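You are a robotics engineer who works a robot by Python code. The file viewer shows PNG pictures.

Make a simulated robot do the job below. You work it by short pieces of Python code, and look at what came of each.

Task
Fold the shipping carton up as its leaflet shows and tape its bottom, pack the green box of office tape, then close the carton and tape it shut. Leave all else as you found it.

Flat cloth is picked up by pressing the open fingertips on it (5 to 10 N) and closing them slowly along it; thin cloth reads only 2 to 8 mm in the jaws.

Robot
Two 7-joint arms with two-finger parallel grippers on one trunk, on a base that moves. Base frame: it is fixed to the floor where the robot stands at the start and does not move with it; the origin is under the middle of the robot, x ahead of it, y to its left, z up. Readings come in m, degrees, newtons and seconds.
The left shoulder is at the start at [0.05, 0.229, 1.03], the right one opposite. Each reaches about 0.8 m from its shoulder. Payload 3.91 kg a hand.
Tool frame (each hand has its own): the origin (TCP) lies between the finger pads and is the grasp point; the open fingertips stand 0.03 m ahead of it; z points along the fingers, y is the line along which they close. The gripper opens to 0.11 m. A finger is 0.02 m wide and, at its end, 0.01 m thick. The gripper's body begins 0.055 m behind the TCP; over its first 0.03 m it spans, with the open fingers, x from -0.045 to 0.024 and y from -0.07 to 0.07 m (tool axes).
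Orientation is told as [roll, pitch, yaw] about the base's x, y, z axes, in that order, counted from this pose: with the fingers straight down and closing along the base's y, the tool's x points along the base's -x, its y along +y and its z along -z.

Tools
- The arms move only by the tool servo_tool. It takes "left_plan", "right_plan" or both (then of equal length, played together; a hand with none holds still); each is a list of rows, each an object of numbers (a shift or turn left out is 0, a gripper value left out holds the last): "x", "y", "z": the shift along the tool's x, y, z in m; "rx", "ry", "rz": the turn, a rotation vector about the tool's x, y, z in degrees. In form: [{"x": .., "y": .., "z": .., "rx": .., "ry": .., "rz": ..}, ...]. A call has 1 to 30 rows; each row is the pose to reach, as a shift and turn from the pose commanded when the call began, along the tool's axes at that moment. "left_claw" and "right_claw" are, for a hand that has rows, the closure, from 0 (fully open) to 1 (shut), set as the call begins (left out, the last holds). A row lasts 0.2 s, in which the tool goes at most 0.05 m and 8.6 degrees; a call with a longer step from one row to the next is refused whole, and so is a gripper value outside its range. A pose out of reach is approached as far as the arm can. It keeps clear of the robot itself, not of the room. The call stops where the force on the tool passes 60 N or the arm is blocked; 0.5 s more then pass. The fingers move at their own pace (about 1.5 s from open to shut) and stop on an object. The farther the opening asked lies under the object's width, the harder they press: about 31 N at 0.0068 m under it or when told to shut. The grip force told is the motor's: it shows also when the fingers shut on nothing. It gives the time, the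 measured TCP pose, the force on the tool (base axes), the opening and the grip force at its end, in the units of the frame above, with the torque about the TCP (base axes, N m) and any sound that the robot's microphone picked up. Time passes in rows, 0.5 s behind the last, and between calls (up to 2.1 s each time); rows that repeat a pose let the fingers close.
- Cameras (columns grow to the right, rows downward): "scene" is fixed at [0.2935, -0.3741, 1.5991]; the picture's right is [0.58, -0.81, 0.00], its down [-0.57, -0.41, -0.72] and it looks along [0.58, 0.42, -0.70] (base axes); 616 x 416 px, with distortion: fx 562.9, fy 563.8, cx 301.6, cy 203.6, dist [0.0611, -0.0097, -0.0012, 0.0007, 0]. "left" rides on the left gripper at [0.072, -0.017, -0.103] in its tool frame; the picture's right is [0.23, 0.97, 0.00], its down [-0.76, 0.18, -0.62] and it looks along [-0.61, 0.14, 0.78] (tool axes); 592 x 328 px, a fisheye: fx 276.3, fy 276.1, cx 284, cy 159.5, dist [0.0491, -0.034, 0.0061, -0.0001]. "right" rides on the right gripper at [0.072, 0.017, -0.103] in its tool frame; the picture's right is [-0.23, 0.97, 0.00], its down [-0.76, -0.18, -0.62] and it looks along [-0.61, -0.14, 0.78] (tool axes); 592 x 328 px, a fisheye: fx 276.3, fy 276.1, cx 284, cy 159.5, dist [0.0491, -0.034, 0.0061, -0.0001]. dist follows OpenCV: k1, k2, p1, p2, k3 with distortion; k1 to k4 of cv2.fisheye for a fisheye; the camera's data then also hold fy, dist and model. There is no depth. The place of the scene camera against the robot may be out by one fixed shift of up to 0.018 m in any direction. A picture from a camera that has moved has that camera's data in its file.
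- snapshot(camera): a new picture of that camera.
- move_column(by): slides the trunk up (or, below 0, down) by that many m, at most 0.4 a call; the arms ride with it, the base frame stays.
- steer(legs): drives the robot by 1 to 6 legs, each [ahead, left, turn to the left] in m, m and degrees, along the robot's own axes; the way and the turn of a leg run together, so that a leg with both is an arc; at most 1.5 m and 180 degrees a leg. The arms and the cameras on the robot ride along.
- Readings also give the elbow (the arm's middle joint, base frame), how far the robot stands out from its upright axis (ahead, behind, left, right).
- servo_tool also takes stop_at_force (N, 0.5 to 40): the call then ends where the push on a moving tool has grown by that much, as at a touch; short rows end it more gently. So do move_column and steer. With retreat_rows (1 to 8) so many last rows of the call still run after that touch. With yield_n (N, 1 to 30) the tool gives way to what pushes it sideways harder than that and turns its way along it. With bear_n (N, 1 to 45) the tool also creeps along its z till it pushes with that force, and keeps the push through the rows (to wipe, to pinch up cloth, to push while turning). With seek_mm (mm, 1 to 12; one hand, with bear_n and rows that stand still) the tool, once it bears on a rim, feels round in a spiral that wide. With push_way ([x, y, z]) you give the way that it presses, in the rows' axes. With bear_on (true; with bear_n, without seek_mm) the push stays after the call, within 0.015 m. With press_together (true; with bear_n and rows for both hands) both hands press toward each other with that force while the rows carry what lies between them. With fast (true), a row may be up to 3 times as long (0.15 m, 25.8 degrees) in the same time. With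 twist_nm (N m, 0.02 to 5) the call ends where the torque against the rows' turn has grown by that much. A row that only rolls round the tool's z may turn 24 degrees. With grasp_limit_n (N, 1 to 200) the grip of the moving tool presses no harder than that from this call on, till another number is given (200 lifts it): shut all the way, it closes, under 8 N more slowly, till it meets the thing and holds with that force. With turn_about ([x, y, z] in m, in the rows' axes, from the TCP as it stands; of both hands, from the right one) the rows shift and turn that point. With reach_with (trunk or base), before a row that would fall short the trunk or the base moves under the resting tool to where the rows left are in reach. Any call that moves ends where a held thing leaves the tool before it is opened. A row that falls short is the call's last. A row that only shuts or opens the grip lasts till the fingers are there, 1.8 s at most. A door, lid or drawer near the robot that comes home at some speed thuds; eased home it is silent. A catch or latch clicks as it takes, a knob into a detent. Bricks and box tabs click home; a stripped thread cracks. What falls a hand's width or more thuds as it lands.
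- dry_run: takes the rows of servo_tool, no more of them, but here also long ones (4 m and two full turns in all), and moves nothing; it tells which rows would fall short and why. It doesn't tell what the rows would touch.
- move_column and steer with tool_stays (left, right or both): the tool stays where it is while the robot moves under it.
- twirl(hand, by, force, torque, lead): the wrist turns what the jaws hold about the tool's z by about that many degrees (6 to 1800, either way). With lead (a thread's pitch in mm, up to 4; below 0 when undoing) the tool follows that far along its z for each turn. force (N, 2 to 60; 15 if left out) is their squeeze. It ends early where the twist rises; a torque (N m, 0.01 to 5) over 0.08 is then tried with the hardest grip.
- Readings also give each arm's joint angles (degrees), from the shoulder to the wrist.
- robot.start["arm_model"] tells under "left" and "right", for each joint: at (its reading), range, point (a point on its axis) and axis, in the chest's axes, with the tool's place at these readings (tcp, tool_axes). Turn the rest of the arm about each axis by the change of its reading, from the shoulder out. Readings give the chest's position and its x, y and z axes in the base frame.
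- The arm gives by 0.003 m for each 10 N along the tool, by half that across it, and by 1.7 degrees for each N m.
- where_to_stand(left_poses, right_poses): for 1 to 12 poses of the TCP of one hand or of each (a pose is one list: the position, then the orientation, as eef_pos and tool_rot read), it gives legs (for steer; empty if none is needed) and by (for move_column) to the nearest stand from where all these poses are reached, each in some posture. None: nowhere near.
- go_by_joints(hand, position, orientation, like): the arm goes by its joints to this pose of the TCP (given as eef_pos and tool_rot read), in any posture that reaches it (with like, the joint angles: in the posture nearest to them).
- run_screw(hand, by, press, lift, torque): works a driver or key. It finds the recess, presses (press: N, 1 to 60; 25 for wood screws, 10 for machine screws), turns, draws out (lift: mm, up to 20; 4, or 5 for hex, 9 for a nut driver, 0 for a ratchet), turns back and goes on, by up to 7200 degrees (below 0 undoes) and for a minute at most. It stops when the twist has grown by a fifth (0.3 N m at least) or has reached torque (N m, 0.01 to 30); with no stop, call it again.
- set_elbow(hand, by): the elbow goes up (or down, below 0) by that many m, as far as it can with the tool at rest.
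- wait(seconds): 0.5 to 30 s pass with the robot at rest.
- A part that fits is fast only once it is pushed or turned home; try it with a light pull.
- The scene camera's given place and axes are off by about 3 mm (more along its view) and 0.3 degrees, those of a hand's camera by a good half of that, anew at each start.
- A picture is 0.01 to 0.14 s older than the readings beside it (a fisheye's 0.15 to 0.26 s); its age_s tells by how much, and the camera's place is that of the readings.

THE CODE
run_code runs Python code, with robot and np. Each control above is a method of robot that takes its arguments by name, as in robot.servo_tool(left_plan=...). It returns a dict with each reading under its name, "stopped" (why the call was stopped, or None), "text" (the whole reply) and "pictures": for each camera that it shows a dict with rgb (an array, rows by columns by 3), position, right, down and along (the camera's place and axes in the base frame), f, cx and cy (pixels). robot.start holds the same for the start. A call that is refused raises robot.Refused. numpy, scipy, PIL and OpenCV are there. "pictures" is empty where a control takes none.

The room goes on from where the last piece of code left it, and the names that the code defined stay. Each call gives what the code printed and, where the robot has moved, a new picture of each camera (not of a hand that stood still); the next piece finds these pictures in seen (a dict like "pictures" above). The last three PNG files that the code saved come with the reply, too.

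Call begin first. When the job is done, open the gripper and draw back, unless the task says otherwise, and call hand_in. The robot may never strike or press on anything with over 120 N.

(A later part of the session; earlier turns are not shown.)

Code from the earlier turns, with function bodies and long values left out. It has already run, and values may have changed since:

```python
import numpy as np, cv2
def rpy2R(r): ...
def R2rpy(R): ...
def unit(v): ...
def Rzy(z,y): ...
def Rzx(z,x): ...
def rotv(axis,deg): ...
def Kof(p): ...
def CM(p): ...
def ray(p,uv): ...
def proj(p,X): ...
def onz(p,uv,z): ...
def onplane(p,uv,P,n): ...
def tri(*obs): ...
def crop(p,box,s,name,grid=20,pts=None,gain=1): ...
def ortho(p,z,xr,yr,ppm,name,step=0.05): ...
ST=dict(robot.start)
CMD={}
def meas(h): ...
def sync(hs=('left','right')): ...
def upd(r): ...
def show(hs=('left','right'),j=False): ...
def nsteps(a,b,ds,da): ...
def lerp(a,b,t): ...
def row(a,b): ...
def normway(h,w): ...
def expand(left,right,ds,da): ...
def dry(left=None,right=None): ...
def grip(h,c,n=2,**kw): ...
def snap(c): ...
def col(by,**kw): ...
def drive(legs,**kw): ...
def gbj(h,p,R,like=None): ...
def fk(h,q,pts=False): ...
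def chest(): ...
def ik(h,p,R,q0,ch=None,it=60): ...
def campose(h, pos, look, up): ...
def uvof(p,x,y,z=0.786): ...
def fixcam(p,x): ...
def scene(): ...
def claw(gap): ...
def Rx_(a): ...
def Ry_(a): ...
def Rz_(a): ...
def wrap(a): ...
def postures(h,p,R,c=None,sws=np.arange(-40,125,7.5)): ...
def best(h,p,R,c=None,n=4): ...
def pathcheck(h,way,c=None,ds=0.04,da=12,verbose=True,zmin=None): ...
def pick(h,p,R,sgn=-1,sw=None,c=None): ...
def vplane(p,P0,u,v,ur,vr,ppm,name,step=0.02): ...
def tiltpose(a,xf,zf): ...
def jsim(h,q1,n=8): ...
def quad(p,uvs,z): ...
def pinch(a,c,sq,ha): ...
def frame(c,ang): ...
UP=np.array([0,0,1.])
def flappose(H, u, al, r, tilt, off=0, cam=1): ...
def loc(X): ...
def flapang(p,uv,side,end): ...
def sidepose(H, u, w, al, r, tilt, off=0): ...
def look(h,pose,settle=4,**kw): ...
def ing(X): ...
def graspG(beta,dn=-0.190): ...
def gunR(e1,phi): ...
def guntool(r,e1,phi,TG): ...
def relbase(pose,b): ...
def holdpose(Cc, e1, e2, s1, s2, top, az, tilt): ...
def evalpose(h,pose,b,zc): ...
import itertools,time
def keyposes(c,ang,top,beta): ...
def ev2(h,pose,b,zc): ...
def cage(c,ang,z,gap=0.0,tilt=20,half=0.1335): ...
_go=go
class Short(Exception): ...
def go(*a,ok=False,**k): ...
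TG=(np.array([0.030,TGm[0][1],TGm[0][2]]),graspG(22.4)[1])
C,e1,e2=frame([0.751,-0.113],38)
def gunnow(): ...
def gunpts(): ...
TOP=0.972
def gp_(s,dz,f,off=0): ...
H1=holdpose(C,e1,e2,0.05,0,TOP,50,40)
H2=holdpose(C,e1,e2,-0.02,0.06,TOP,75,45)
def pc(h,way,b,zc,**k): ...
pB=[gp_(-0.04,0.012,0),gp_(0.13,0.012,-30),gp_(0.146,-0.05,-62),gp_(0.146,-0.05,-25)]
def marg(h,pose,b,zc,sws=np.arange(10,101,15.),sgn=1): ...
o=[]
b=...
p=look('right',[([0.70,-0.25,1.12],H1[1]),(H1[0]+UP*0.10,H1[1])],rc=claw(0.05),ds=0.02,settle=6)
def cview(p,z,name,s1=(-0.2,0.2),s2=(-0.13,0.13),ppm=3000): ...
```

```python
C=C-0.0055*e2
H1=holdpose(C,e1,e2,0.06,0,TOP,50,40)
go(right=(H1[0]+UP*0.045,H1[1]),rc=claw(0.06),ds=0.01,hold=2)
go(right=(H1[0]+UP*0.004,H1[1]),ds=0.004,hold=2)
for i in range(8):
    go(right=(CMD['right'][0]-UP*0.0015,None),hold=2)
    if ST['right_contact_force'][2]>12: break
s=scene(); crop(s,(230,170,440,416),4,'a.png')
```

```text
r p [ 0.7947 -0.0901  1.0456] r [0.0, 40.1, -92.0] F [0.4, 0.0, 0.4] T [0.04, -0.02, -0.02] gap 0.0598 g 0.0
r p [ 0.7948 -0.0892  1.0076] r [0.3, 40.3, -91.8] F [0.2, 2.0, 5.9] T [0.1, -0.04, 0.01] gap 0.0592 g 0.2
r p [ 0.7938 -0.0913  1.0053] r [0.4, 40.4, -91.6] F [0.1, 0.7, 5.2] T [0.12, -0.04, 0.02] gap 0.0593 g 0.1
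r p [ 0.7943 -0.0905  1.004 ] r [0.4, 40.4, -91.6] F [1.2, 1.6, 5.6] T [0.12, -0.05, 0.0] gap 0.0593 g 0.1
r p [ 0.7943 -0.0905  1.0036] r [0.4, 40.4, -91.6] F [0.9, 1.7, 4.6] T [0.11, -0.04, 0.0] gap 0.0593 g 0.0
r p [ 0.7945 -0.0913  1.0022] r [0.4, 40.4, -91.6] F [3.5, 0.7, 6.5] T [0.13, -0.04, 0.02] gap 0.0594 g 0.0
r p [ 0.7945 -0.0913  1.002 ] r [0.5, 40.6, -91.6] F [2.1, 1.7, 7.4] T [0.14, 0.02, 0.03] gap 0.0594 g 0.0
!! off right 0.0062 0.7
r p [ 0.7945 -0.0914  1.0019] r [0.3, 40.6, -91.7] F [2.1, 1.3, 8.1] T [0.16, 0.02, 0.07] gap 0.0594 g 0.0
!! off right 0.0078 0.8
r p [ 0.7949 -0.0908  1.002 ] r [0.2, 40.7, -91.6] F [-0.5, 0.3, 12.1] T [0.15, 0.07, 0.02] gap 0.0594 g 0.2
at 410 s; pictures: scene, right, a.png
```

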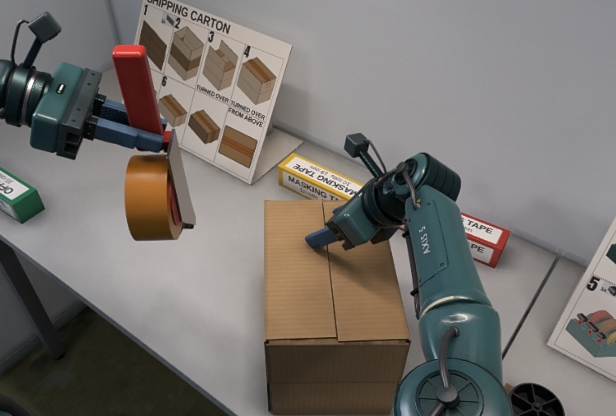

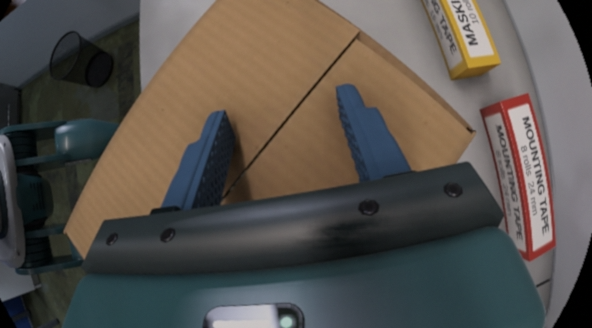

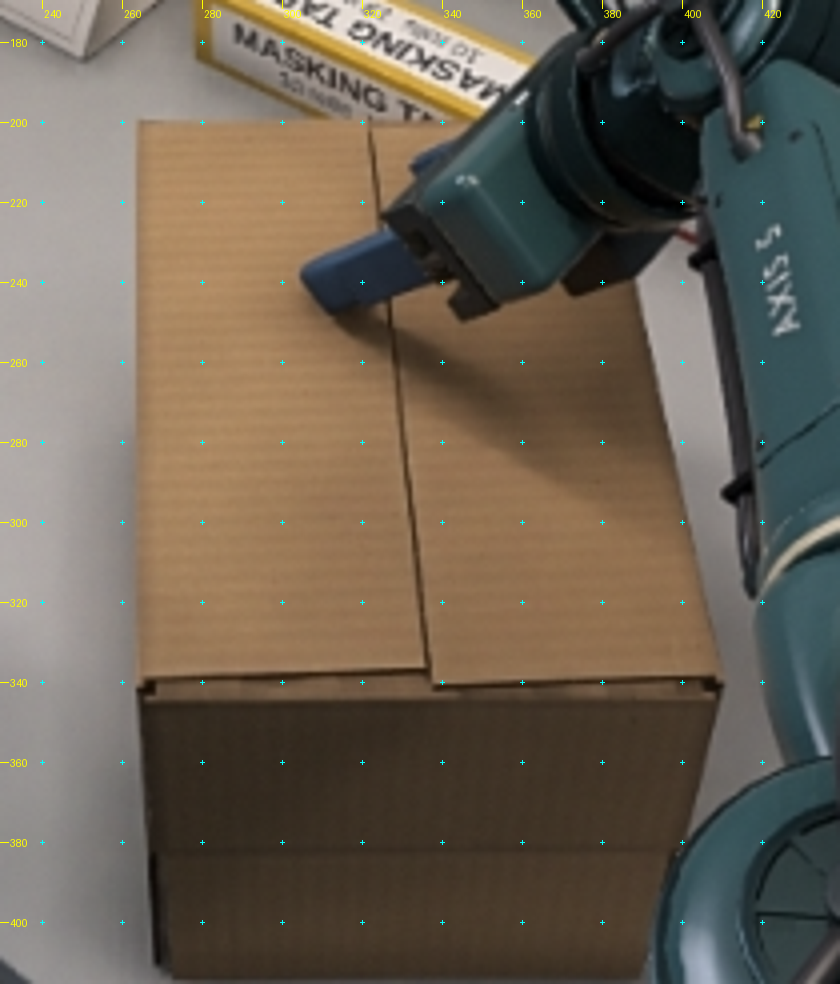

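```python
def armpts(h):
    c,Cx=chest(); p,R,P,A=fk(h,ST[h+'_joint angles'],True); return P@Cx.T+c
Pr=armpts('right'); print('sh',loc(Pr[1]),'el',loc(Pr[3]),'wr',loc(Pr[5]))
for b in((0.19,-0.05,0),(0.21,-0.1,0),(0.22,-0.13,0),(0.24,-0.13,0)):
  for s1,az,tl in((0.06,50,40),(0.03,60,45),(0.0,62,50)):
    H=holdpose(C,e1,e2,s1,0,TOP,az,tl); p,R=relbase(H,b)
    rs=[r for r in postures('right',p,R,[0,0,1.1],sws=[70,90]) if r[2][5]>0]
    print(b,s1,az,[ (round(r[0]),np.round(loc(r[3]+[b[0],b[1],0]),2)) for r in rs],np.round(loc(H[0]-H[1][:,2]*.19),2),'L',round(marg('left',gp_(-0.16,-0.05,0),b,1.1)[0]))
```

```text
sh [-0.5042 -0.1821  1.1048] el [-0.3291  0.0683  1.1607] wr [-0.0316  0.1101  1.1467]
(0.19, -0.05, 0) 0.06 50 [(33, array([-0.32,  0.07,  1.08])), (36, array([-0.33,  0.08,  1.12]))] [-0.03  0.11  1.15] L 24
(0.19, -0.05, 0) 0.03 60 [(29, array([-0.34,  0.08,  1.07])), (37, array([-0.34,  0.09,  1.11]))] [-0.05  0.13  1.13] L 24
(0.19, -0.05, 0) 0.0 62 [(31, array([-0.37,  0.1 ,  1.06])), (39, array([-0.38,  0.1 ,  1.11]))] [-0.08  0.15  1.12] L 24
(0.21, -0.1, 0) 0.06 50 [(30, array([-0.32,  0.11,  1.07])), (33, array([-0.33,  0.12,  1.11]))] [-0.03  0.11  1.15] L 15
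(0.21, -0.1, 0) 0.03 60 [(33, array([-0.34,  0.12,  1.06])), (37, array([-0.35,  0.13,  1.11]))] [-0.05  0.13  1.13] L 15
(0.21, -0.1, 0) 0.0 62 [(35, array([-0.37,  0.14,  1.05])), (44, array([-0.38,  0.15,  1.11]))] [-0.08  0.15  1.12] L 15
(0.22, -0.13, 0) 0.06 50 [(27, array([-0.32,  0.13,  1.06])), (30, array([-0.33,  0.14,  1.11]))] [-0.03  0.11  1.15] L 9
(0.22, -0.13, 0) 0.03 60 [(32, array([-0.34,  0.14,  1.06])), (34, array([-0.35,  0.15,  1.11]))] [-0.05  0.13  1.13] L 9
(0.22, -0.13, 0) 0.0 62 [(37, array([-0.37,  0.16,  1.05])), (41, array([-0.38,  0.17,  1.1 ]))] [-0.08  0.15  1.12] L 9
(0.24, -0.13, 0) 0.06 50 [(30, array([-0.32,  0.15,  1.06])), (33, array([-0.32,  0.16,  1.11]))] [-0.03  0.11  1.15] L 6
(0.24, -0.13, 0) 0.03 60 [(34, array([-0.34,  0.16,  1.05])), (37, array([-0.34,  0.18,  1.11]))] [-0.05  0.13  1.13] L 6
(0.24, -0.13, 0) 0.0 62 [(39, array([-0.37,  0.18,  1.04])), (44, array([-0.38,  0.19,  1.1 ]))] [-0.08  0.15  1.12] L 6
at 410 s; pictures: none, as the robot has not moved
```

```python
go(right=(H1[0]+UP*0.06,H1[1]),ds=0.006)
b=ST['robot x, y, heading']
drive([[0.205-b[0],-0.10-b[1],0]],tool_stays='both')
H1=holdpose(C,e1,e2,0.045,0,TOP,57,45)
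go(right=(H1[0]+UP*0.05,H1[1]),rc=claw(0.07),ds=0.01,hold=4)
def press(h,pose,F,start=0.006,step=0.0015,n=14):
    go(**{h:(pose[0]+UP*start,pose[1])},ds=0.004,hold=2,q=True)
    for i in range(n):
        if ST[h+'_contact_force'][2]>F: break
        _q=_go(**{h:(CMD[h][0]-UP*step,None)},hold=2,q=True)
    show([h])
press('right',H1,12)
Pr=armpts('right'); print('el',loc(Pr[3]),'wr',loc(Pr[5]))
p=snap('right'); cview(p,0.972,'a.png')
dry(left=[gp_(-0.10,0.05,0,-0.15),gp_(-0.19,0.02,0,-0.1),gp_(-0.18,-0.04,0),gp_(-0.146,-0.04,0),gp_(-0.146,0.012,0),gp_(-0.08,0.012,0)])
```

```text
r p [ 0.793  -0.089   1.0594] r [0.0, 40.1, -92.0] F [0.1, 0.5, 0.2] T [0.01, 0.02, 0.0] gap 0.0596 g 0.0
l p [0.6294 0.0904 1.1905] r [-0.8, 67.5, 127.1] F [0.2, 0.3, -4.1] T [0.11, -0.07, -0.01] gap 0.022 g 30.9
r p [ 0.7928 -0.0876  1.0595] r [0.0, 40.1, -91.6] F [0.0, -0.4, 0.0] T [0.04, 0.0, -0.01] gap 0.0596 g 0.1
base [0.21, -0.0981, -0.6]
r p [ 0.7854 -0.1033  1.0489] r [-0.2, 45.0, -85.6] F [-0.1, -0.1, 0.0] T [-0.02, 0.02, -0.01] gap 0.0694 g 0.0
!! off right 0.0072 0.9
!! off right 0.0086 1.0
r p [ 0.784  -0.103   1.0006] r [0.3, 45.8, -85.3] F [-1.3, -0.3, 14.1] T [0.22, 0.06, 0.02] gap 0.0699 g 0.5
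el [-0.3424  0.1132  1.1468] wr [-0.0425  0.1313  1.1326]
every row is in reach
at 425 s; pictures: scene, right, a.png
```

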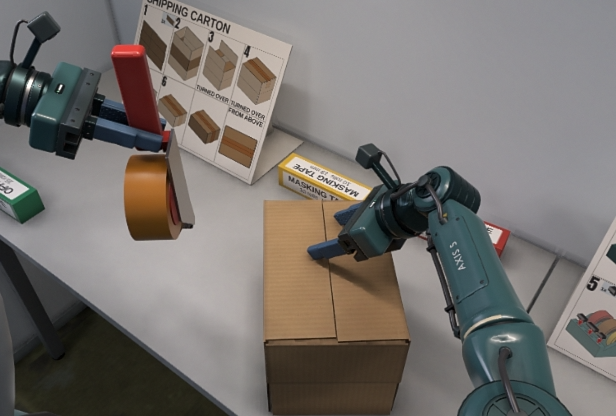

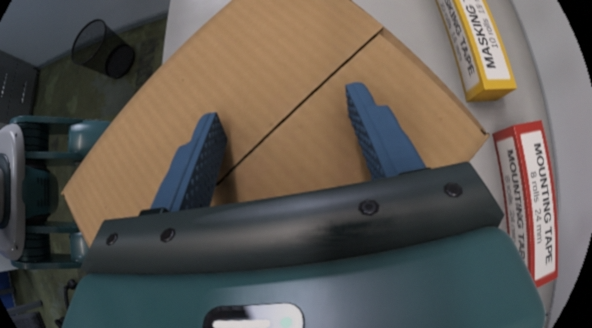

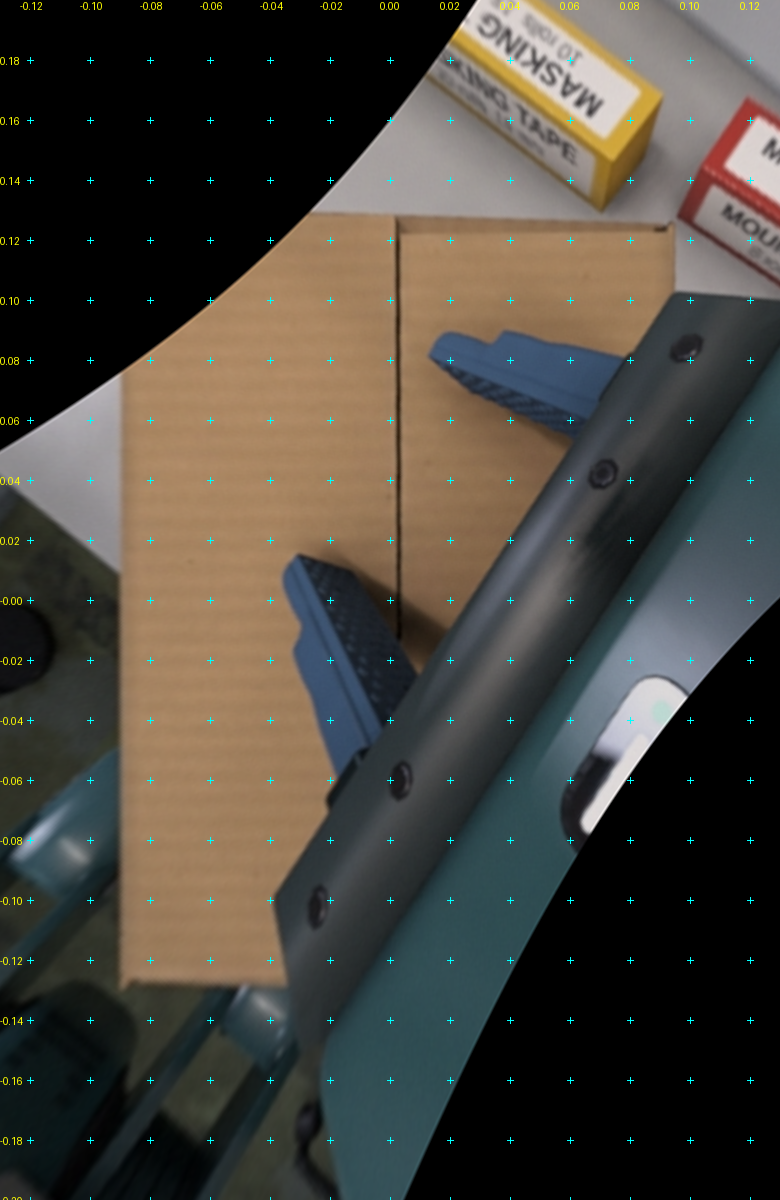

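```python
C=C+0.003*e2-0.002*e1
go(left=[gp_(-0.10,0.05,0,-0.15),gp_(-0.19,0.02,0,-0.1),gp_(-0.175,-0.04,0)],ds=0.015,hold=4)
s=scene(); u=proj(s,gunnow()[0]).astype(int); print(u,loc(gunnow()[0]))
seam=[C+e1*t+UP*TOP for t in(-0.131,0,0.131)]+[C-e1*0.131+UP*(TOP-0.05)]
crop(s,(230,250,430,416),5,'a.png',pts=np.vstack([gunpts(),seam])); show(j=True)
```

```text
l p [ 0.5804 -0.2307  1.1228] r [0.0, 67.6, 127.8] F [0.2, 0.0, -3.6] T [0.07, -0.08, 0.03] gap 0.022 g 30.5
[336 391] [-0.1749  0.0006  0.9316]
l p [ 0.5804 -0.2307  1.1228] r [0.0, 67.6, 127.8] F [0.2, 0.0, -3.6] T [0.07, -0.08, 0.03] gap 0.022 g 30.5 J [103.3, 16.5, -82.7, 123.6, -136.0, 60.4, 73.9] el [0.5546, 0.1952, 1.1792]
r p [ 0.7841 -0.1031  1.0006] r [0.3, 45.8, -85.3] F [-0.3, 0.2, 13.5] T [0.21, 0.05, 0.0] gap 0.0699 g 0.3 J [98.5, 18.6, -102.0, 58.7, -36.6, 63.7, -67.7] el [0.5499, -0.4107, 1.1472]
at 432 s; pictures: scene, left, a.png
```

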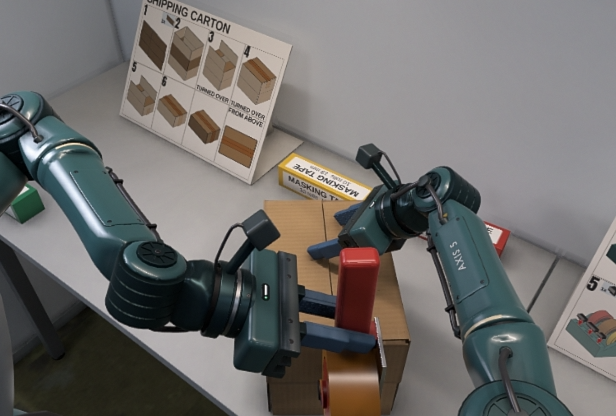

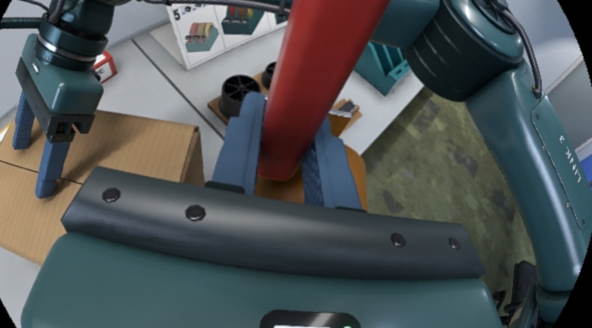

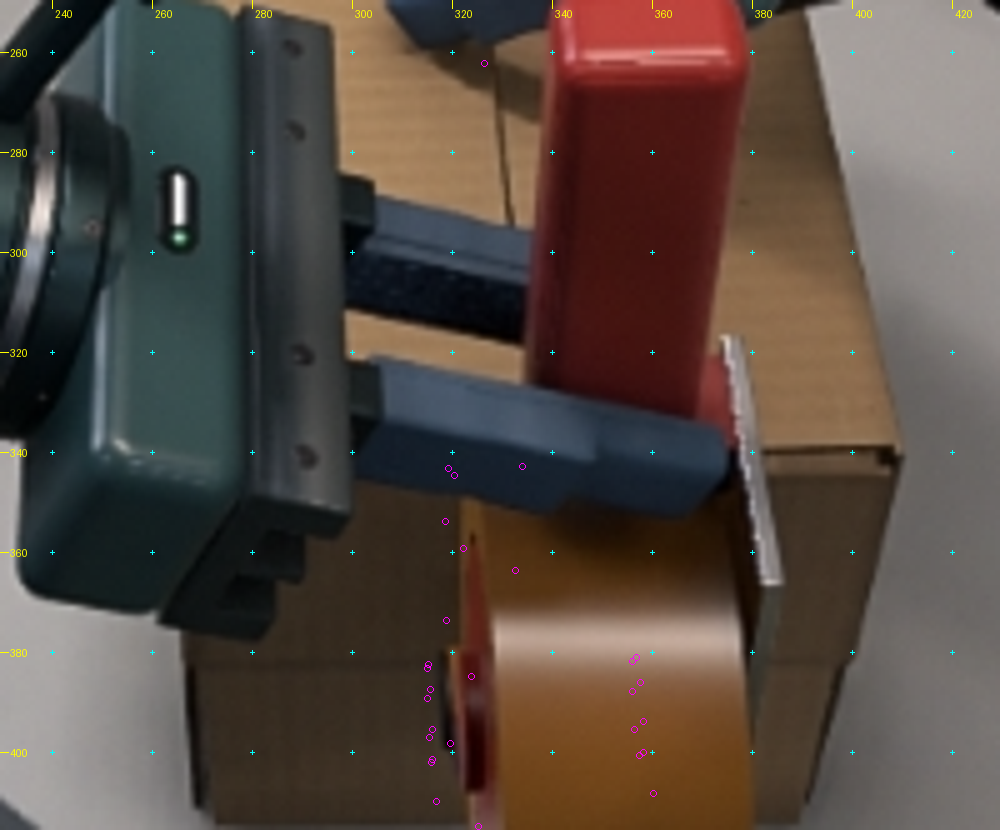

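```python
def gshow():
    o,G=gunnow(); F=np.array(ST['left_contact_force'])+[0,0,4.1]; Fr=np.array(ST['right_contact_force'])
    T=np.array(ST['left_torque'])
    print('roller',np.round(loc(o)-[0,0,TOP],4),'phi %.1f'%np.degrees(np.arctan2(G[:,1]@e1,-G[2,1])),'F(e1,e2,z)',np.round([F@e1,F@e2,F[2]],1),'T',np.round([T@e1,T@e2,T[2]],2),'gap',ST['left_finger_gap'],'| R F',np.round([Fr@e1,Fr@e2,Fr[2]],1), ST['stopped'] and 'STOP', [ST[k] for k in ST if 'sound' in k])
    return np.array([F@e1,F@e2,F[2]])
go(left=gp_(-0.155,-0.041,8),ds=0.006,hold=3,q=True); gshow()
s_=-0.155
while s_<-0.125:
    s_+=0.002; go(left=gp_(s_,-0.041,8),hold=2,q=True); F=gshow()
    if F[0]<-4.5: break
print(s_)
```

```text
roller [-0.1533  0.0007 -0.0416] phi 8.0 F(e1,e2,z) [-0.  -0.3  0.2] T [ 0.06  0.04 -0.03] gap 0.022 | R F [-0.2 -0.4 13.4] None []
roller [-0.1523  0.0001 -0.0404] phi 8.0 F(e1,e2,z) [ 0.6 -0.   0.2] T [ 0.01  0.01 -0.03] gap 0.022 | R F [-0.2 -0.7 13.2] None []
roller [-0.1511  0.0019 -0.0405] phi 8.0 F(e1,e2,z) [ 0.5  0.2 -0.1] T [ 0.07  0.06 -0.01] gap 0.022 | R F [-0.7 -1.9 12.5] None []
roller [-0.1505  0.0004 -0.0421] phi 8.0 F(e1,e2,z) [-0.3 -0.4 -0.1] T [ 0.06  0.04 -0.07] gap 0.022 | R F [-0.3 -0.6 13.6] None []
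roller [-0.1473  0.0011 -0.0403] phi 7.8 F(e1,e2,z) [-0.4 -0.   0.8] T [ 0.08 -0.08 -0.01] gap 0.022 | R F [ 0.9 -0.3 13.1] None []
roller [-0.1476  0.0015 -0.0406] phi 7.5 F(e1,e2,z) [-1.3  0.   0.3] T [ 0.06 -0.23 -0.04] gap 0.022 | R F [ 0.2 -1.9 12.6] None []
roller [-0.1481  0.0015 -0.0424] phi 7.0 F(e1,e2,z) [-2.6  1.1  0.1] T [ 0.06 -0.5  -0.08] gap 0.022 | R F [ 0.  -0.9 12.9] None []
>> ['heard: rip']
roller [-0.1461  0.0013 -0.0419] phi 6.8 F(e1,e2,z) [-4.4  0.3  1.4] T [ 0.06 -0.76 -0.1 ] gap 0.022 | R F [ 0.6 -0.7 13.7] None []
roller [-0.1457 -0.0003 -0.0429] phi 6.5 F(e1,e2,z) [-5.  -0.1 -0.1] T [ 0.06 -0.88 -0.15] gap 0.022 | R F [ 0.5 -1.  13.3] None []
-0.13899999999999998
at 438 s; pictures: scene, left
```

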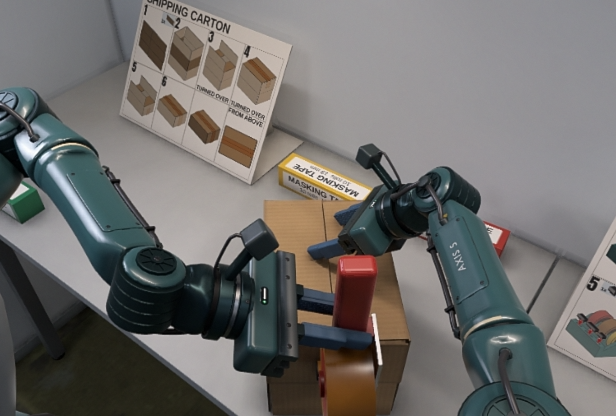

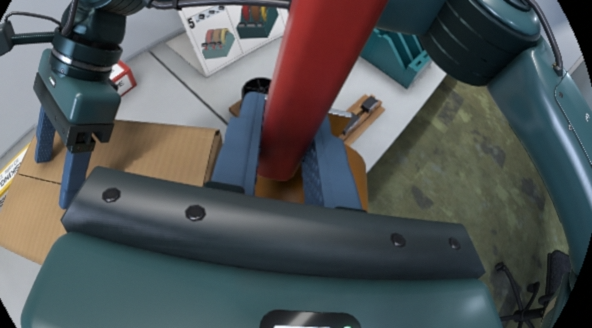

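```python
for dz in(-0.036,-0.030,-0.022,-0.014,-0.007):
    go(left=gp_(-0.139,dz,8),ds=0.003,hold=2,q=True); F=gshow()
    if np.linalg.norm(F)>15: break
```

```text
>> ['heard: rip']
roller [-0.1458 -0.0001 -0.0374] phi 6.5 F(e1,e2,z) [-5.4 -0.  -0.9] T [ 0.14 -0.87 -0.1 ] gap 0.022 | R F [ 0.5 -1.1 12.3] None []
roller [-0.1457 -0.0002 -0.0309] phi 6.6 F(e1,e2,z) [-4.4 -0.5 -0.3] T [ 0.09 -0.81 -0.13] gap 0.022 | R F [ 0.7 -1.4 12.6] None []
roller [-0.1453 -0.0011 -0.0232] phi 6.6 F(e1,e2,z) [-5.4 -0.2 -0.8] T [ 0.1  -0.89 -0.14] gap 0.022 | R F [-0.1 -0.6 12.7] None []
>> ['heard: rip']
roller [-0.1452 -0.0006 -0.0144] phi 6.6 F(e1,e2,z) [-5.4 -1.3 -0.4] T [ 0.1  -0.87 -0.08] gap 0.022 | R F [ 1.1 -0.6 13.6] None []
roller [-0.1449  0.0006 -0.0082] phi 6.7 F(e1,e2,z) [-5.6  0.2 -0.2] T [ 0.07 -0.84 -0.15] gap 0.022 | R F [ 1.1 -0.3 13.3] None []
at 444 s; pictures: scene, left
```

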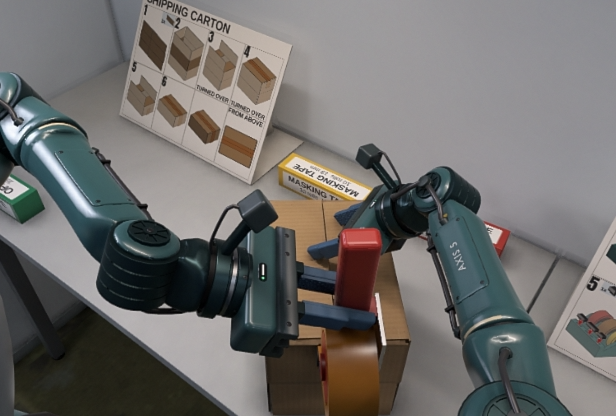

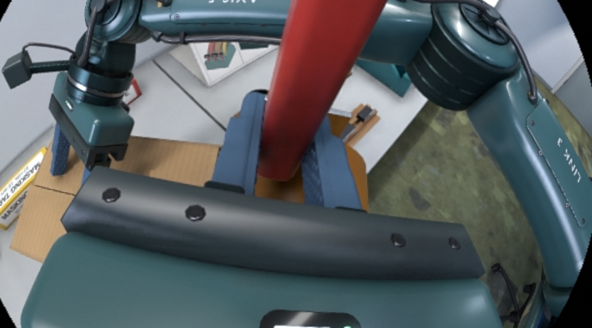

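```python
for s_,dz in((-0.139,-0.002),(-0.138,0.003),(-0.136,0.0065),(-0.131,0.008),(-0.123,0.008),(-0.112,0.008),(-0.10,0.008)):
    go(left=gp_(s_,dz,6),ds=0.003,hold=2,q=True); F=gshow()
    if np.linalg.norm(F)>18 or F[0]<-8: break
```

```text
roller [-0.1456 -0.0008 -0.0018] phi 4.6 F(e1,e2,z) [-4.1 -0.4  0.2] T [-0.01 -0.75 -0.11] gap 0.022 | R F [ 0.8 -0.7 12.9] None []
>> ['heard: rip']
roller [-0.1435 -0.0002  0.0031] phi 5.0 F(e1,e2,z) [-4.  -0.7  2.4] T [-0.02 -0.53 -0.09] gap 0.022 | R F [ 1.2 -0.5 13.3] None []
roller [-0.1398 -0.0012  0.007 ] phi 4.9 F(e1,e2,z) [-4.1 -0.1  1.5] T [ 0.05 -0.58 -0.1 ] gap 0.022 | R F [-0.3 -1.1 12.1] None []
roller [-0.1307  0.      0.0128] phi 6.0 F(e1,e2,z) [-0.4 -0.   5.7] T [-0.08  0.23 -0.02] gap 0.022 | R F [ 0.4  0.1 14.9] None []
roller [-0.1189 -0.0009  0.0117] phi 6.8 F(e1,e2,z) [-0.6 -1.   6.2] T [0.01 0.29 0.01] gap 0.022 | R F [ 0.9  0.2 14.5] None []
roller [-0.1106 -0.0022  0.0124] phi 6.7 F(e1,e2,z) [-1.  -1.   7.1] T [ 0.03  0.27 -0.01] gap 0.022 | R F [-0.1  0.7 13.8] None []
>> ['heard: rip']
roller [-0.0975  0.0011  0.012 ] phi 6.6 F(e1,e2,z) [-1.4 -0.8  7.4] T [-0.02  0.27 -0.01] gap 0.022 | R F [ 0.2 -0.3 15.4] None []
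at 452 s; pictures: scene, left
```

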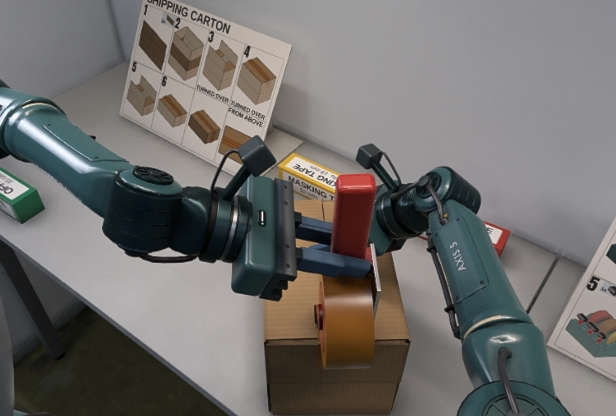

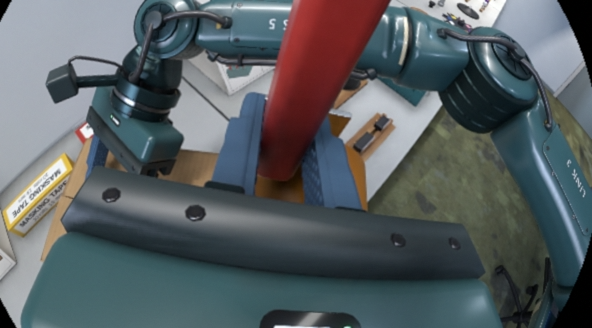

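```python
go(left=gp_(-0.085,0.0075,4),ds=0.003,hold=2,q=True); gshow()
go(right=(H1[0]+UP*0.02,H1[1]),ds=0.004,hold=1,q=True); gshow()
go(right=(H1[0]+UP*0.04+e2*0.06-e1*0.03,H1[1]),ds=0.01,q=True); gshow()
cpos=C-e1*0.25+e2*0.22+UP*1.06; a=campose('right',cpos,C-e1*0.13+UP*0.96,[0,0,-1]); print(loc(a[0]),R2rpy(a[1]))
dry(right=[(a[0]+e2*0.05+UP*0.03,a[1]),a])
```

```text
>> ['heard: rip']
roller [-0.0819 -0.001   0.0126] phi 4.8 F(e1,e2,z) [-0.5 -0.3  9.1] T [-0.05  0.28 -0.01] gap 0.022 | R F [ 0.6  0.9 14.2] None []
roller [-0.0822 -0.      0.0115] phi 4.8 F(e1,e2,z) [-0.9 -0.3  8.8] T [0.05 0.33 0.02] gap 0.022 | R F [ 0.4 -0.8  0.6] None []
roller [-0.082   0.      0.0115] phi 4.8 F(e1,e2,z) [-1.3  0.2  9.4] T [0.03 0.33 0.04] gap 0.022 | R F [-0.3  0.3  0.6] None []
[-0.205   0.1233  0.9914] [-174.3518   88.1283   99.3895]
every row is in reach
at 458 s; pictures: scene, right, left
```

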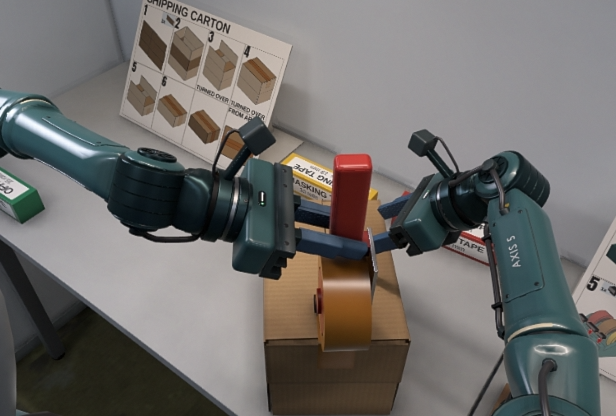

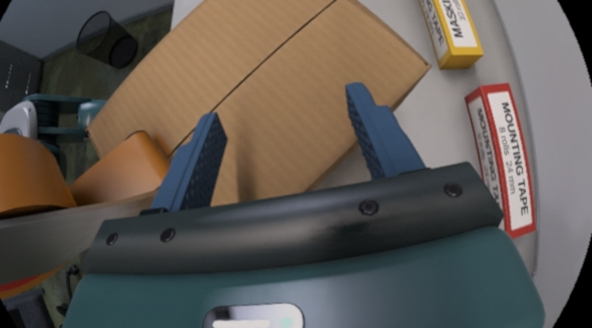

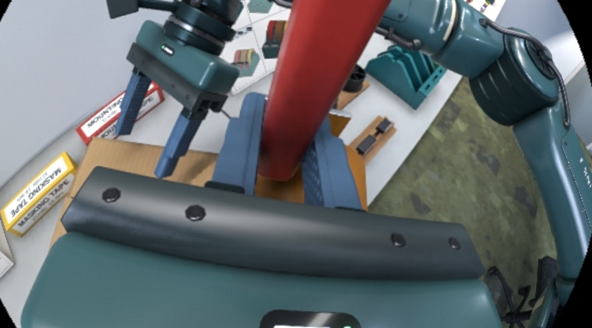

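```python
a=campose('right',C-e1*0.24+e2*0.22+UP*1.09,C-e1*0.13+UP*0.96,[0,0,-1])
p=look('right',[(a[0]+e2*0.04+UP*0.03,a[1]),a],ds=0.02,rc=0,settle=7); gshow()
crop(p,(150,0,430,200),4,'a.png',gain=1.4)
s=scene(); crop(s,(250,300,420,416),6,'b.png',gain=1.6)
```

```text
roller [-0.0814 -0.0003  0.0114] phi 5.0 F(e1,e2,z) [-1.2  0.1  9.5] T [-0.01  0.41 -0.01] gap 0.022 | R F [1.1 0.  0. ] None []
at 463 s; pictures: scene, right, a.png, b.png
```

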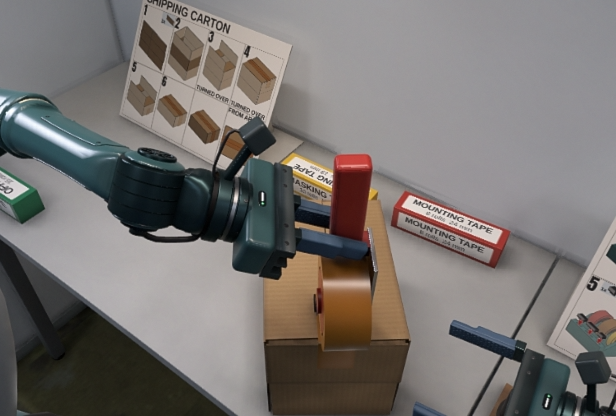

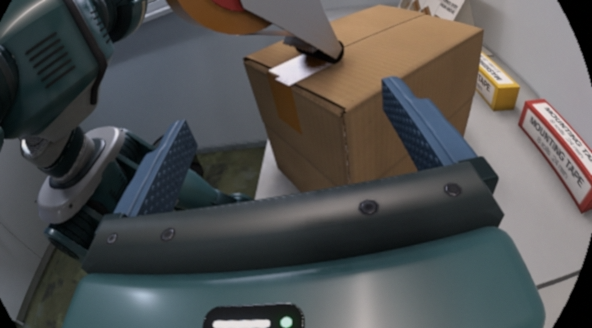

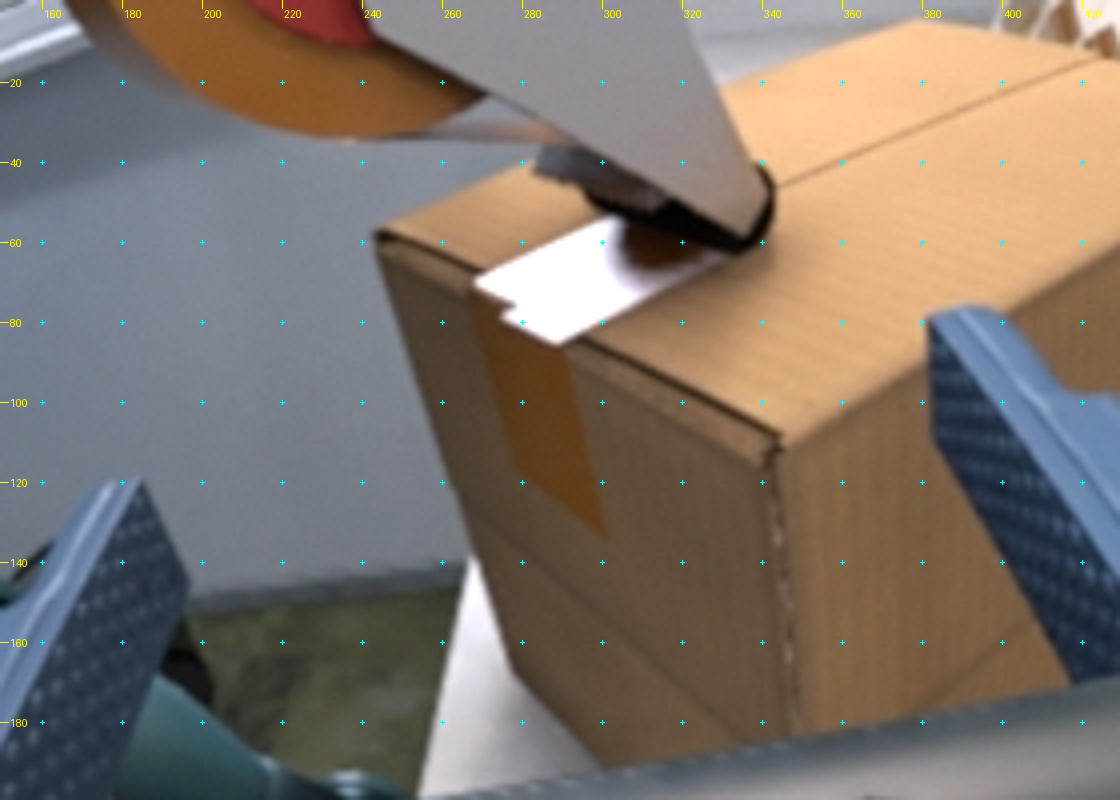

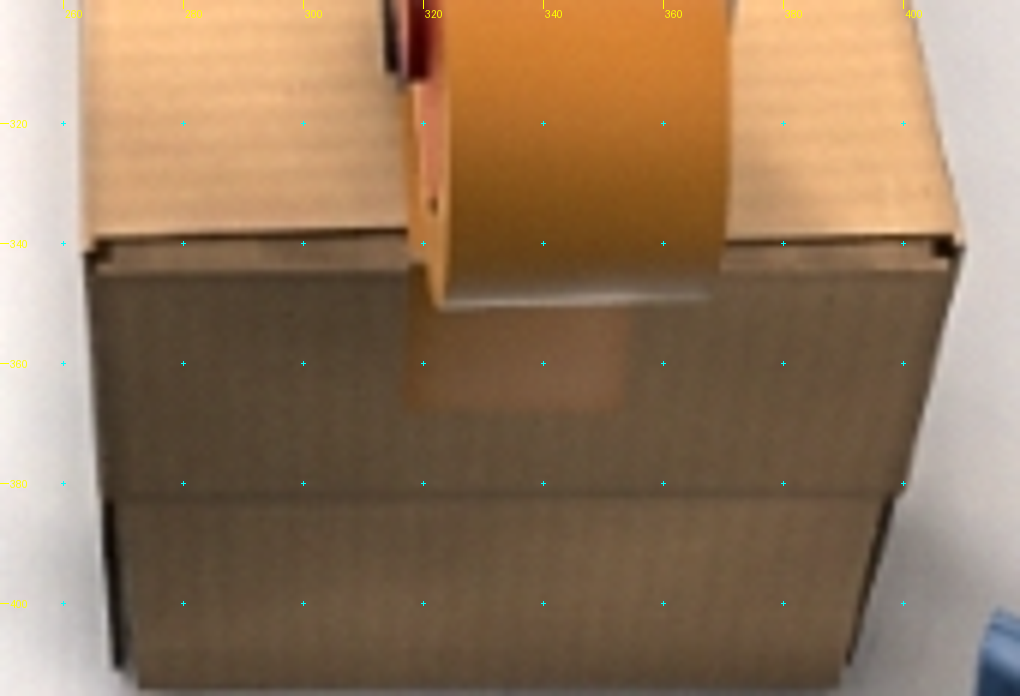

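```python
H2=holdpose(C,e1,e2,-0.04,0.066,TOP,75,45)
r=dry(right=[(H2[0]+UP*0.05+e2*0.06-e1*0.05,H2[1]),(H2[0]+UP*0.03,H2[1]),H2])
dry(left=[gp_(0.0,0.0075,0),gp_(0.07,0.0075,-10)])
go(right=[(H2[0]+UP*0.05+e2*0.06-e1*0.05,H2[1])],rc=1,grasp_limit_n=10,ds=0.02,hold=6,q=True)
go(right=(H2[0]+UP*0.02,H2[1]),ds=0.01,hold=2,q=True)
press('right',H2,6); gshow()
```

```text
every row is in reach
every row is in reach
r p [ 0.7666 -0.2085  1.001 ] r [0.6, 45.4, -66.8] F [0.3, -0.3, 8.8] T [0.07, 0.03, 0.02] gap 0.0 g 8.3
roller [-0.0814  0.0001  0.0114] phi 5.0 F(e1,e2,z) [-0.6 -0.4  9.7] T [-0.05  0.41  0.  ] gap 0.022 | R F [0.1 0.4 8.8] None []
at 475 s; pictures: scene, right
```

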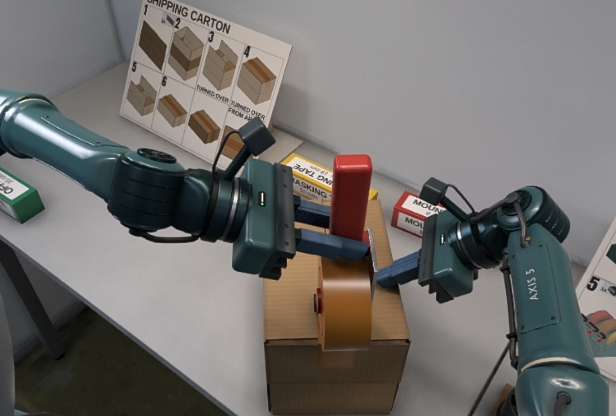

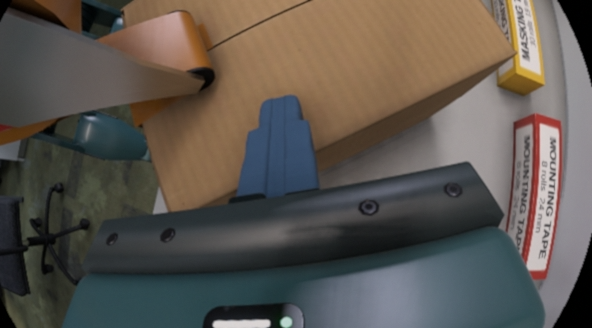

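```python
for s_,f in((-0.06,3),(-0.03,1),(0.0,-2),(0.03,-5),(0.06,-8)):
    go(left=gp_(s_,0.0075,f),ds=0.004,hold=2,q=True); F=gshow()
    if np.linalg.norm(F)>18 or F[0]<-6 or F[2]<3: break
show(j=True)
```

```text
>> ['heard: rip']
roller [-0.0553  0.0006  0.0117] phi 3.9 F(e1,e2,z) [-0.8  0.8  9.2] T [-0.07  0.32  0.02] gap 0.022 | R F [0.4 0.1 8.3] None []
>> ['heard: rip']
roller [-0.0285  0.0006  0.013 ] phi 1.6 F(e1,e2,z) [-0.5 -1.6 10.6] T [0.08 0.27 0.03] gap 0.022 | R F [-0.2  0.4  8.5] None []
>> ['heard: rip, rip']
roller [ 0.0015 -0.0009  0.0121] phi -1.3 F(e1,e2,z) [-0.7 -0.4  9.8] T [0.   0.16 0.01] gap 0.022 | R F [-0.1  1.4  7.9] None []
>> ['heard: rip']
roller [0.0309 0.0018 0.0118] phi -4.6 F(e1,e2,z) [-0.9  0.7  9.7] T [-0.07  0.07 -0.02] gap 0.022 | R F [ 0.3 -0.1  7.7] None []
>> ['heard: rip']
roller [0.0606 0.0001 0.0122] phi -7.6 F(e1,e2,z) [-1.7  0.9 10.2] T [ 0.02 -0.01  0.01] gap 0.022 | R F [0.4 0.6 7.9] None []
l p [ 0.7845 -0.068   1.1776] r [19.8, 67.0, 146.5] F [-0.8, -1.8, 6.1] T [0.01, 0.02, 0.01] gap 0.022 g 31.3 J [98.9, 37.6, -76.7, 91.7, -84.7, 40.1, 11.1] el [0.5128, 0.3035, 1.1477]
r p [ 0.7665 -0.2085  1.001 ] r [0.6, 45.4, -66.8] F [0.7, -0.2, 7.9] T [0.11, 0.04, 0.0] gap 0.0 g 7.6 J [95.8, 25.3, -96.8, 51.6, -37.8, 87.7, -88.5] el [0.5391, -0.4432, 1.1337]
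at 487 s; pictures: scene, left
```

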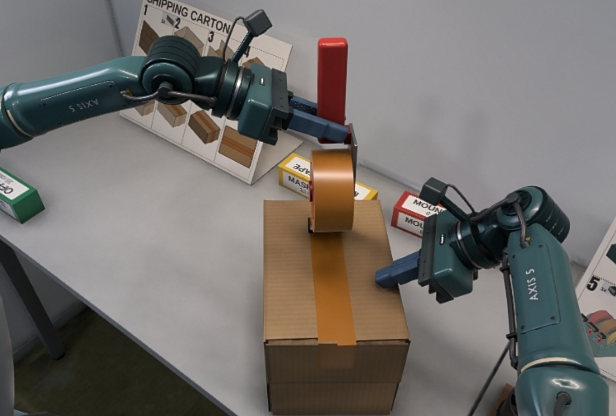

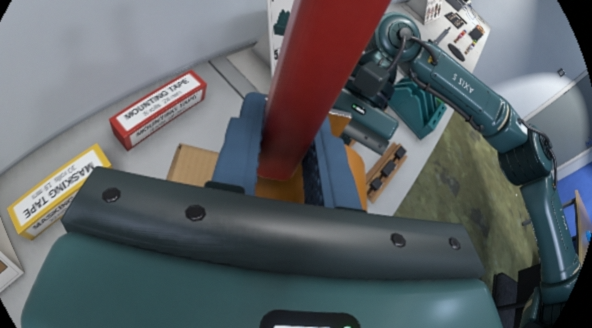

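```python
go(right=(H2[0]+UP*0.015,H2[1]),ds=0.005,q=True)
go(left=gp_(0.06,0.0135,-8),ds=0.002,hold=3,q=True); gshow()
b=ST['robot x, y, heading']
drive([[0.315-b[0],-0.02-b[1],0]],tool_stays='both'); gshow(); show(j=True)
dry(left=[gp_(0.10,0.008,-22),gp_(0.13,0.008,-42),gp_(0.14,0,-58),gp_(0.14,-0.05,-64),gp_(0.14,-0.05,-40),gp_(0.14,-0.05,-20)])
```

```text
roller [ 0.0612 -0.0027  0.0142] phi -7.8 F(e1,e2,z) [0.4 0.1 0. ] T [0.05 0.14 0.  ] gap 0.022 | R F [1.5 0.  0. ] None []
l p [ 0.7859 -0.0656  1.1795] r [20.4, 66.2, 146.6] F [-0.8, 1.0, -4.3] T [0.14, -0.08, 0.02] gap 0.022 g 30.6
r p [ 0.7664 -0.2089  1.0147] r [0.3, 45.1, -67.2] F [-0.1, -0.2, 0.1] T [-0.03, -0.04, 0.03] gap 0.0 g 7.9
base [0.3079, -0.0174, -0.6]
roller [ 0.0615 -0.0033  0.014 ] phi -8.1 F(e1,e2,z) [-0.  -1.3 -0.2] T [0.06 0.15 0.02] gap 0.022 | R F [-0.2  0.1  0.1] None []
l p [ 0.7859 -0.0656  1.1795] r [20.4, 66.2, 146.6] F [-0.8, 1.0, -4.3] T [0.14, -0.08, 0.02] gap 0.022 g 30.6 J [106.3, 34.1, -80.8, 111.2, -106.7, 42.1, 47.5] el [0.6223, 0.3669, 1.1841]
r p [ 0.7664 -0.2089  1.0147] r [0.3, 45.1, -67.2] F [-0.1, -0.2, 0.1] T [-0.03, -0.04, 0.03] gap 0.0 g 7.9 J [101.3, 52.3, -98.5, 87.3, -38.7, 82.6, -81.5] el [0.5565, -0.4834, 1.1412]
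every row is in reach
at 494 s; pictures: scene, right
```

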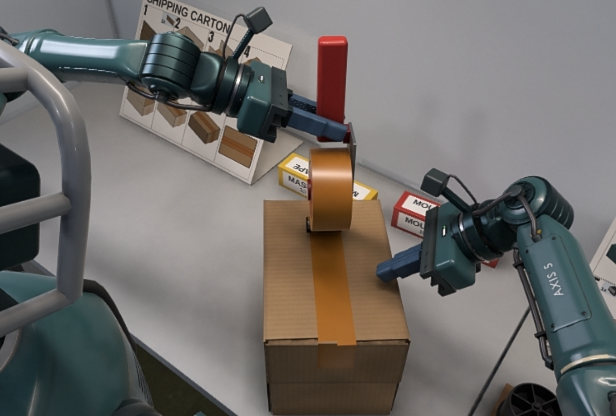

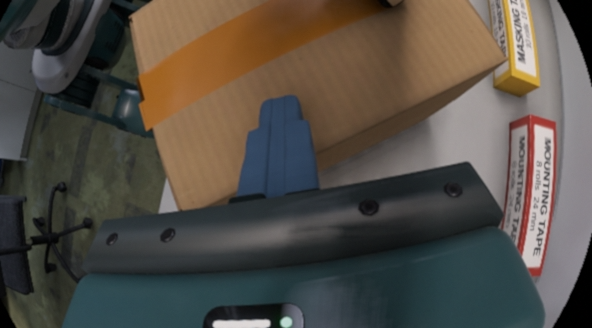

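```python
H3=holdpose(C,e1,e2,0.05,0.068,TOP,62,45)
go(right=(H3[0]+UP*0.015,H3[1]),ds=0.01,hold=2,q=True)
press('right',H3,11)
go(left=gp_(0.06,0.0075,-8),ds=0.002,hold=3,q=True); gshow()
for s_,f in((0.08,-18),(0.10,-30),(0.115,-42),(0.127,-52)):
    go(left=gp_(s_,0.0065,f),ds=0.006,da=1.5,hold=2,q=True); F=gshow()
    if np.linalg.norm(F)>18 or F[0]<-6 or F[2]<2: break
```

```text
!! off right 0.0067 0.5
!! off right 0.0075 0.8
r p [ 0.8322 -0.1541  1.0008] r [0.6, 45.6, -79.4] F [0.7, -0.7, 12.7] T [0.19, 0.04, 0.05] gap 0.0 g 7.7
!! off left 0.0063 0.4
roller [ 0.0604 -0.0005  0.0137] phi -7.6 F(e1,e2,z) [ 1.  0. 10.] T [0.14 0.26 0.  ] gap 0.022 | R F [ 0.7  0.4 12.8] None []
>> ['heard: rip']
!! off left 0.0072 0.9
roller [0.0749 0.0017 0.0138] phi -18.8 F(e1,e2,z) [-1.6  0.5 10.8] T [-0.01 -0.35 -0.02] gap 0.022 | R F [-1.9 -0.8 12.5] None []
>> ['heard: rip']
roller [0.0941 0.0003 0.0126] phi -31.3 F(e1,e2,z) [-1.1 -0.1  9.4] T [ 0.03 -0.65 -0.03] gap 0.022 | R F [-0.4 -0.  12. ] None []
roller [0.1076 0.0006 0.0141] phi -43.7 F(e1,e2,z) [-0.8  1.   8.4] T [-0.04 -0.79  0.01] gap 0.022 | R F [-0.1  0.3 12.2] None []
>> ['heard: rip']
roller [0.1218 0.0014 0.0139] phi -53.9 F(e1,e2,z) [ 0.2 -0.5  8.3] T [-0.01 -0.78 -0.03] gap 0.022 | R F [-0.2  0.4 12.4] None []
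at 515 s; pictures: scene, right, left
```

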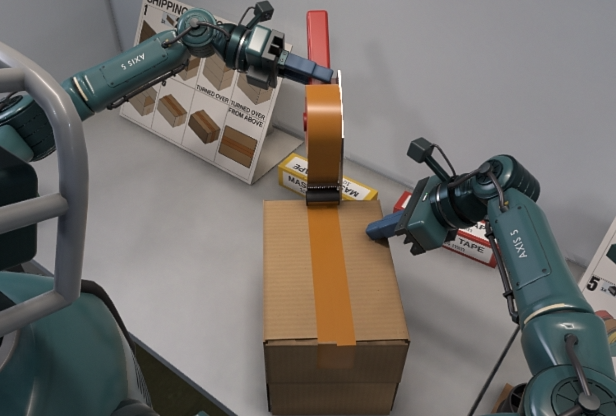

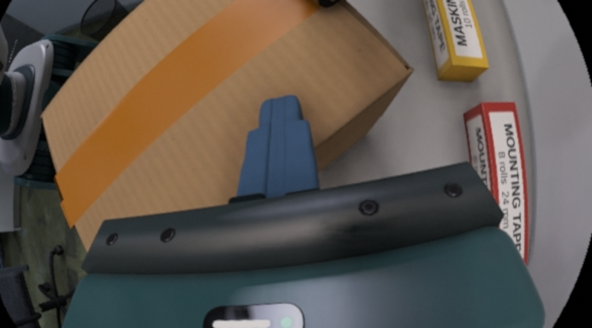

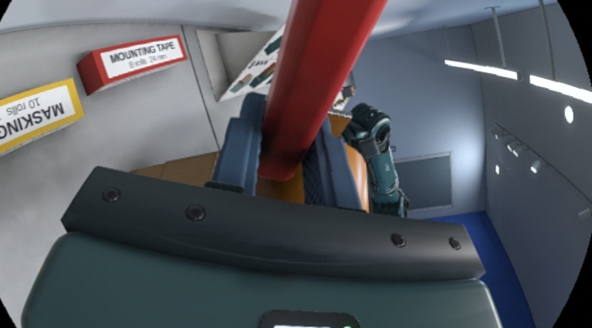

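```python
for s_,dz,f in((0.132,0.0075,-60),(0.137,0.0065,-63),(0.140,0.003,-64),(0.141,-0.002,-64),(0.141,-0.008,-64),(0.141,-0.016,-64)):
    go(left=gp_(s_,dz,f),ds=0.003,da=1.5,hold=2,q=True); F=gshow()
    if np.linalg.norm(F)>13: break
```

```text
roller [ 0.1287 -0.0014  0.0146] phi -61.4 F(e1,e2,z) [ 0.1 -0.   6.4] T [ 0.09 -0.78  0.  ] gap 0.022 | R F [-1.7 -0.1 13.8] None []
roller [0.1376 0.0005 0.0123] phi -63.8 F(e1,e2,z) [ 3.6 -0.9  6.9] T [ 0.06 -0.42 -0.01] gap 0.022 | R F [-0.2 -0.  12.4] None []
roller [0.1421 0.0005 0.0061] phi -64.4 F(e1,e2,z) [ 5.  -0.   8.8] T [ 0.03 -0.3   0.06] gap 0.022 | R F [-0.4  0.5 12.1] None []
>> ['heard: rip']
roller [ 0.1435 -0.0003 -0.0058] phi -62.8 F(e1,e2,z) [ 2.2 -0.3 -0.4] T [ 0.06  0.63 -0.06] gap 0.022 | R F [-0.  -0.6 12.6] None []
roller [ 0.1437  0.0003 -0.0112] phi -62.8 F(e1,e2,z) [ 3.4 -1.   0.4] T [0.07 0.65 0.  ] gap 0.022 | R F [-0.2 -0.1 13.9] None []
roller [ 0.1446 -0.     -0.0188] phi -62.8 F(e1,e2,z) [3.5 0.7 0.1] T [0.04 0.65 0.01] gap 0.022 | R F [ 0.2  0.1 13.7] None []
at 523 s; pictures: scene, left
```

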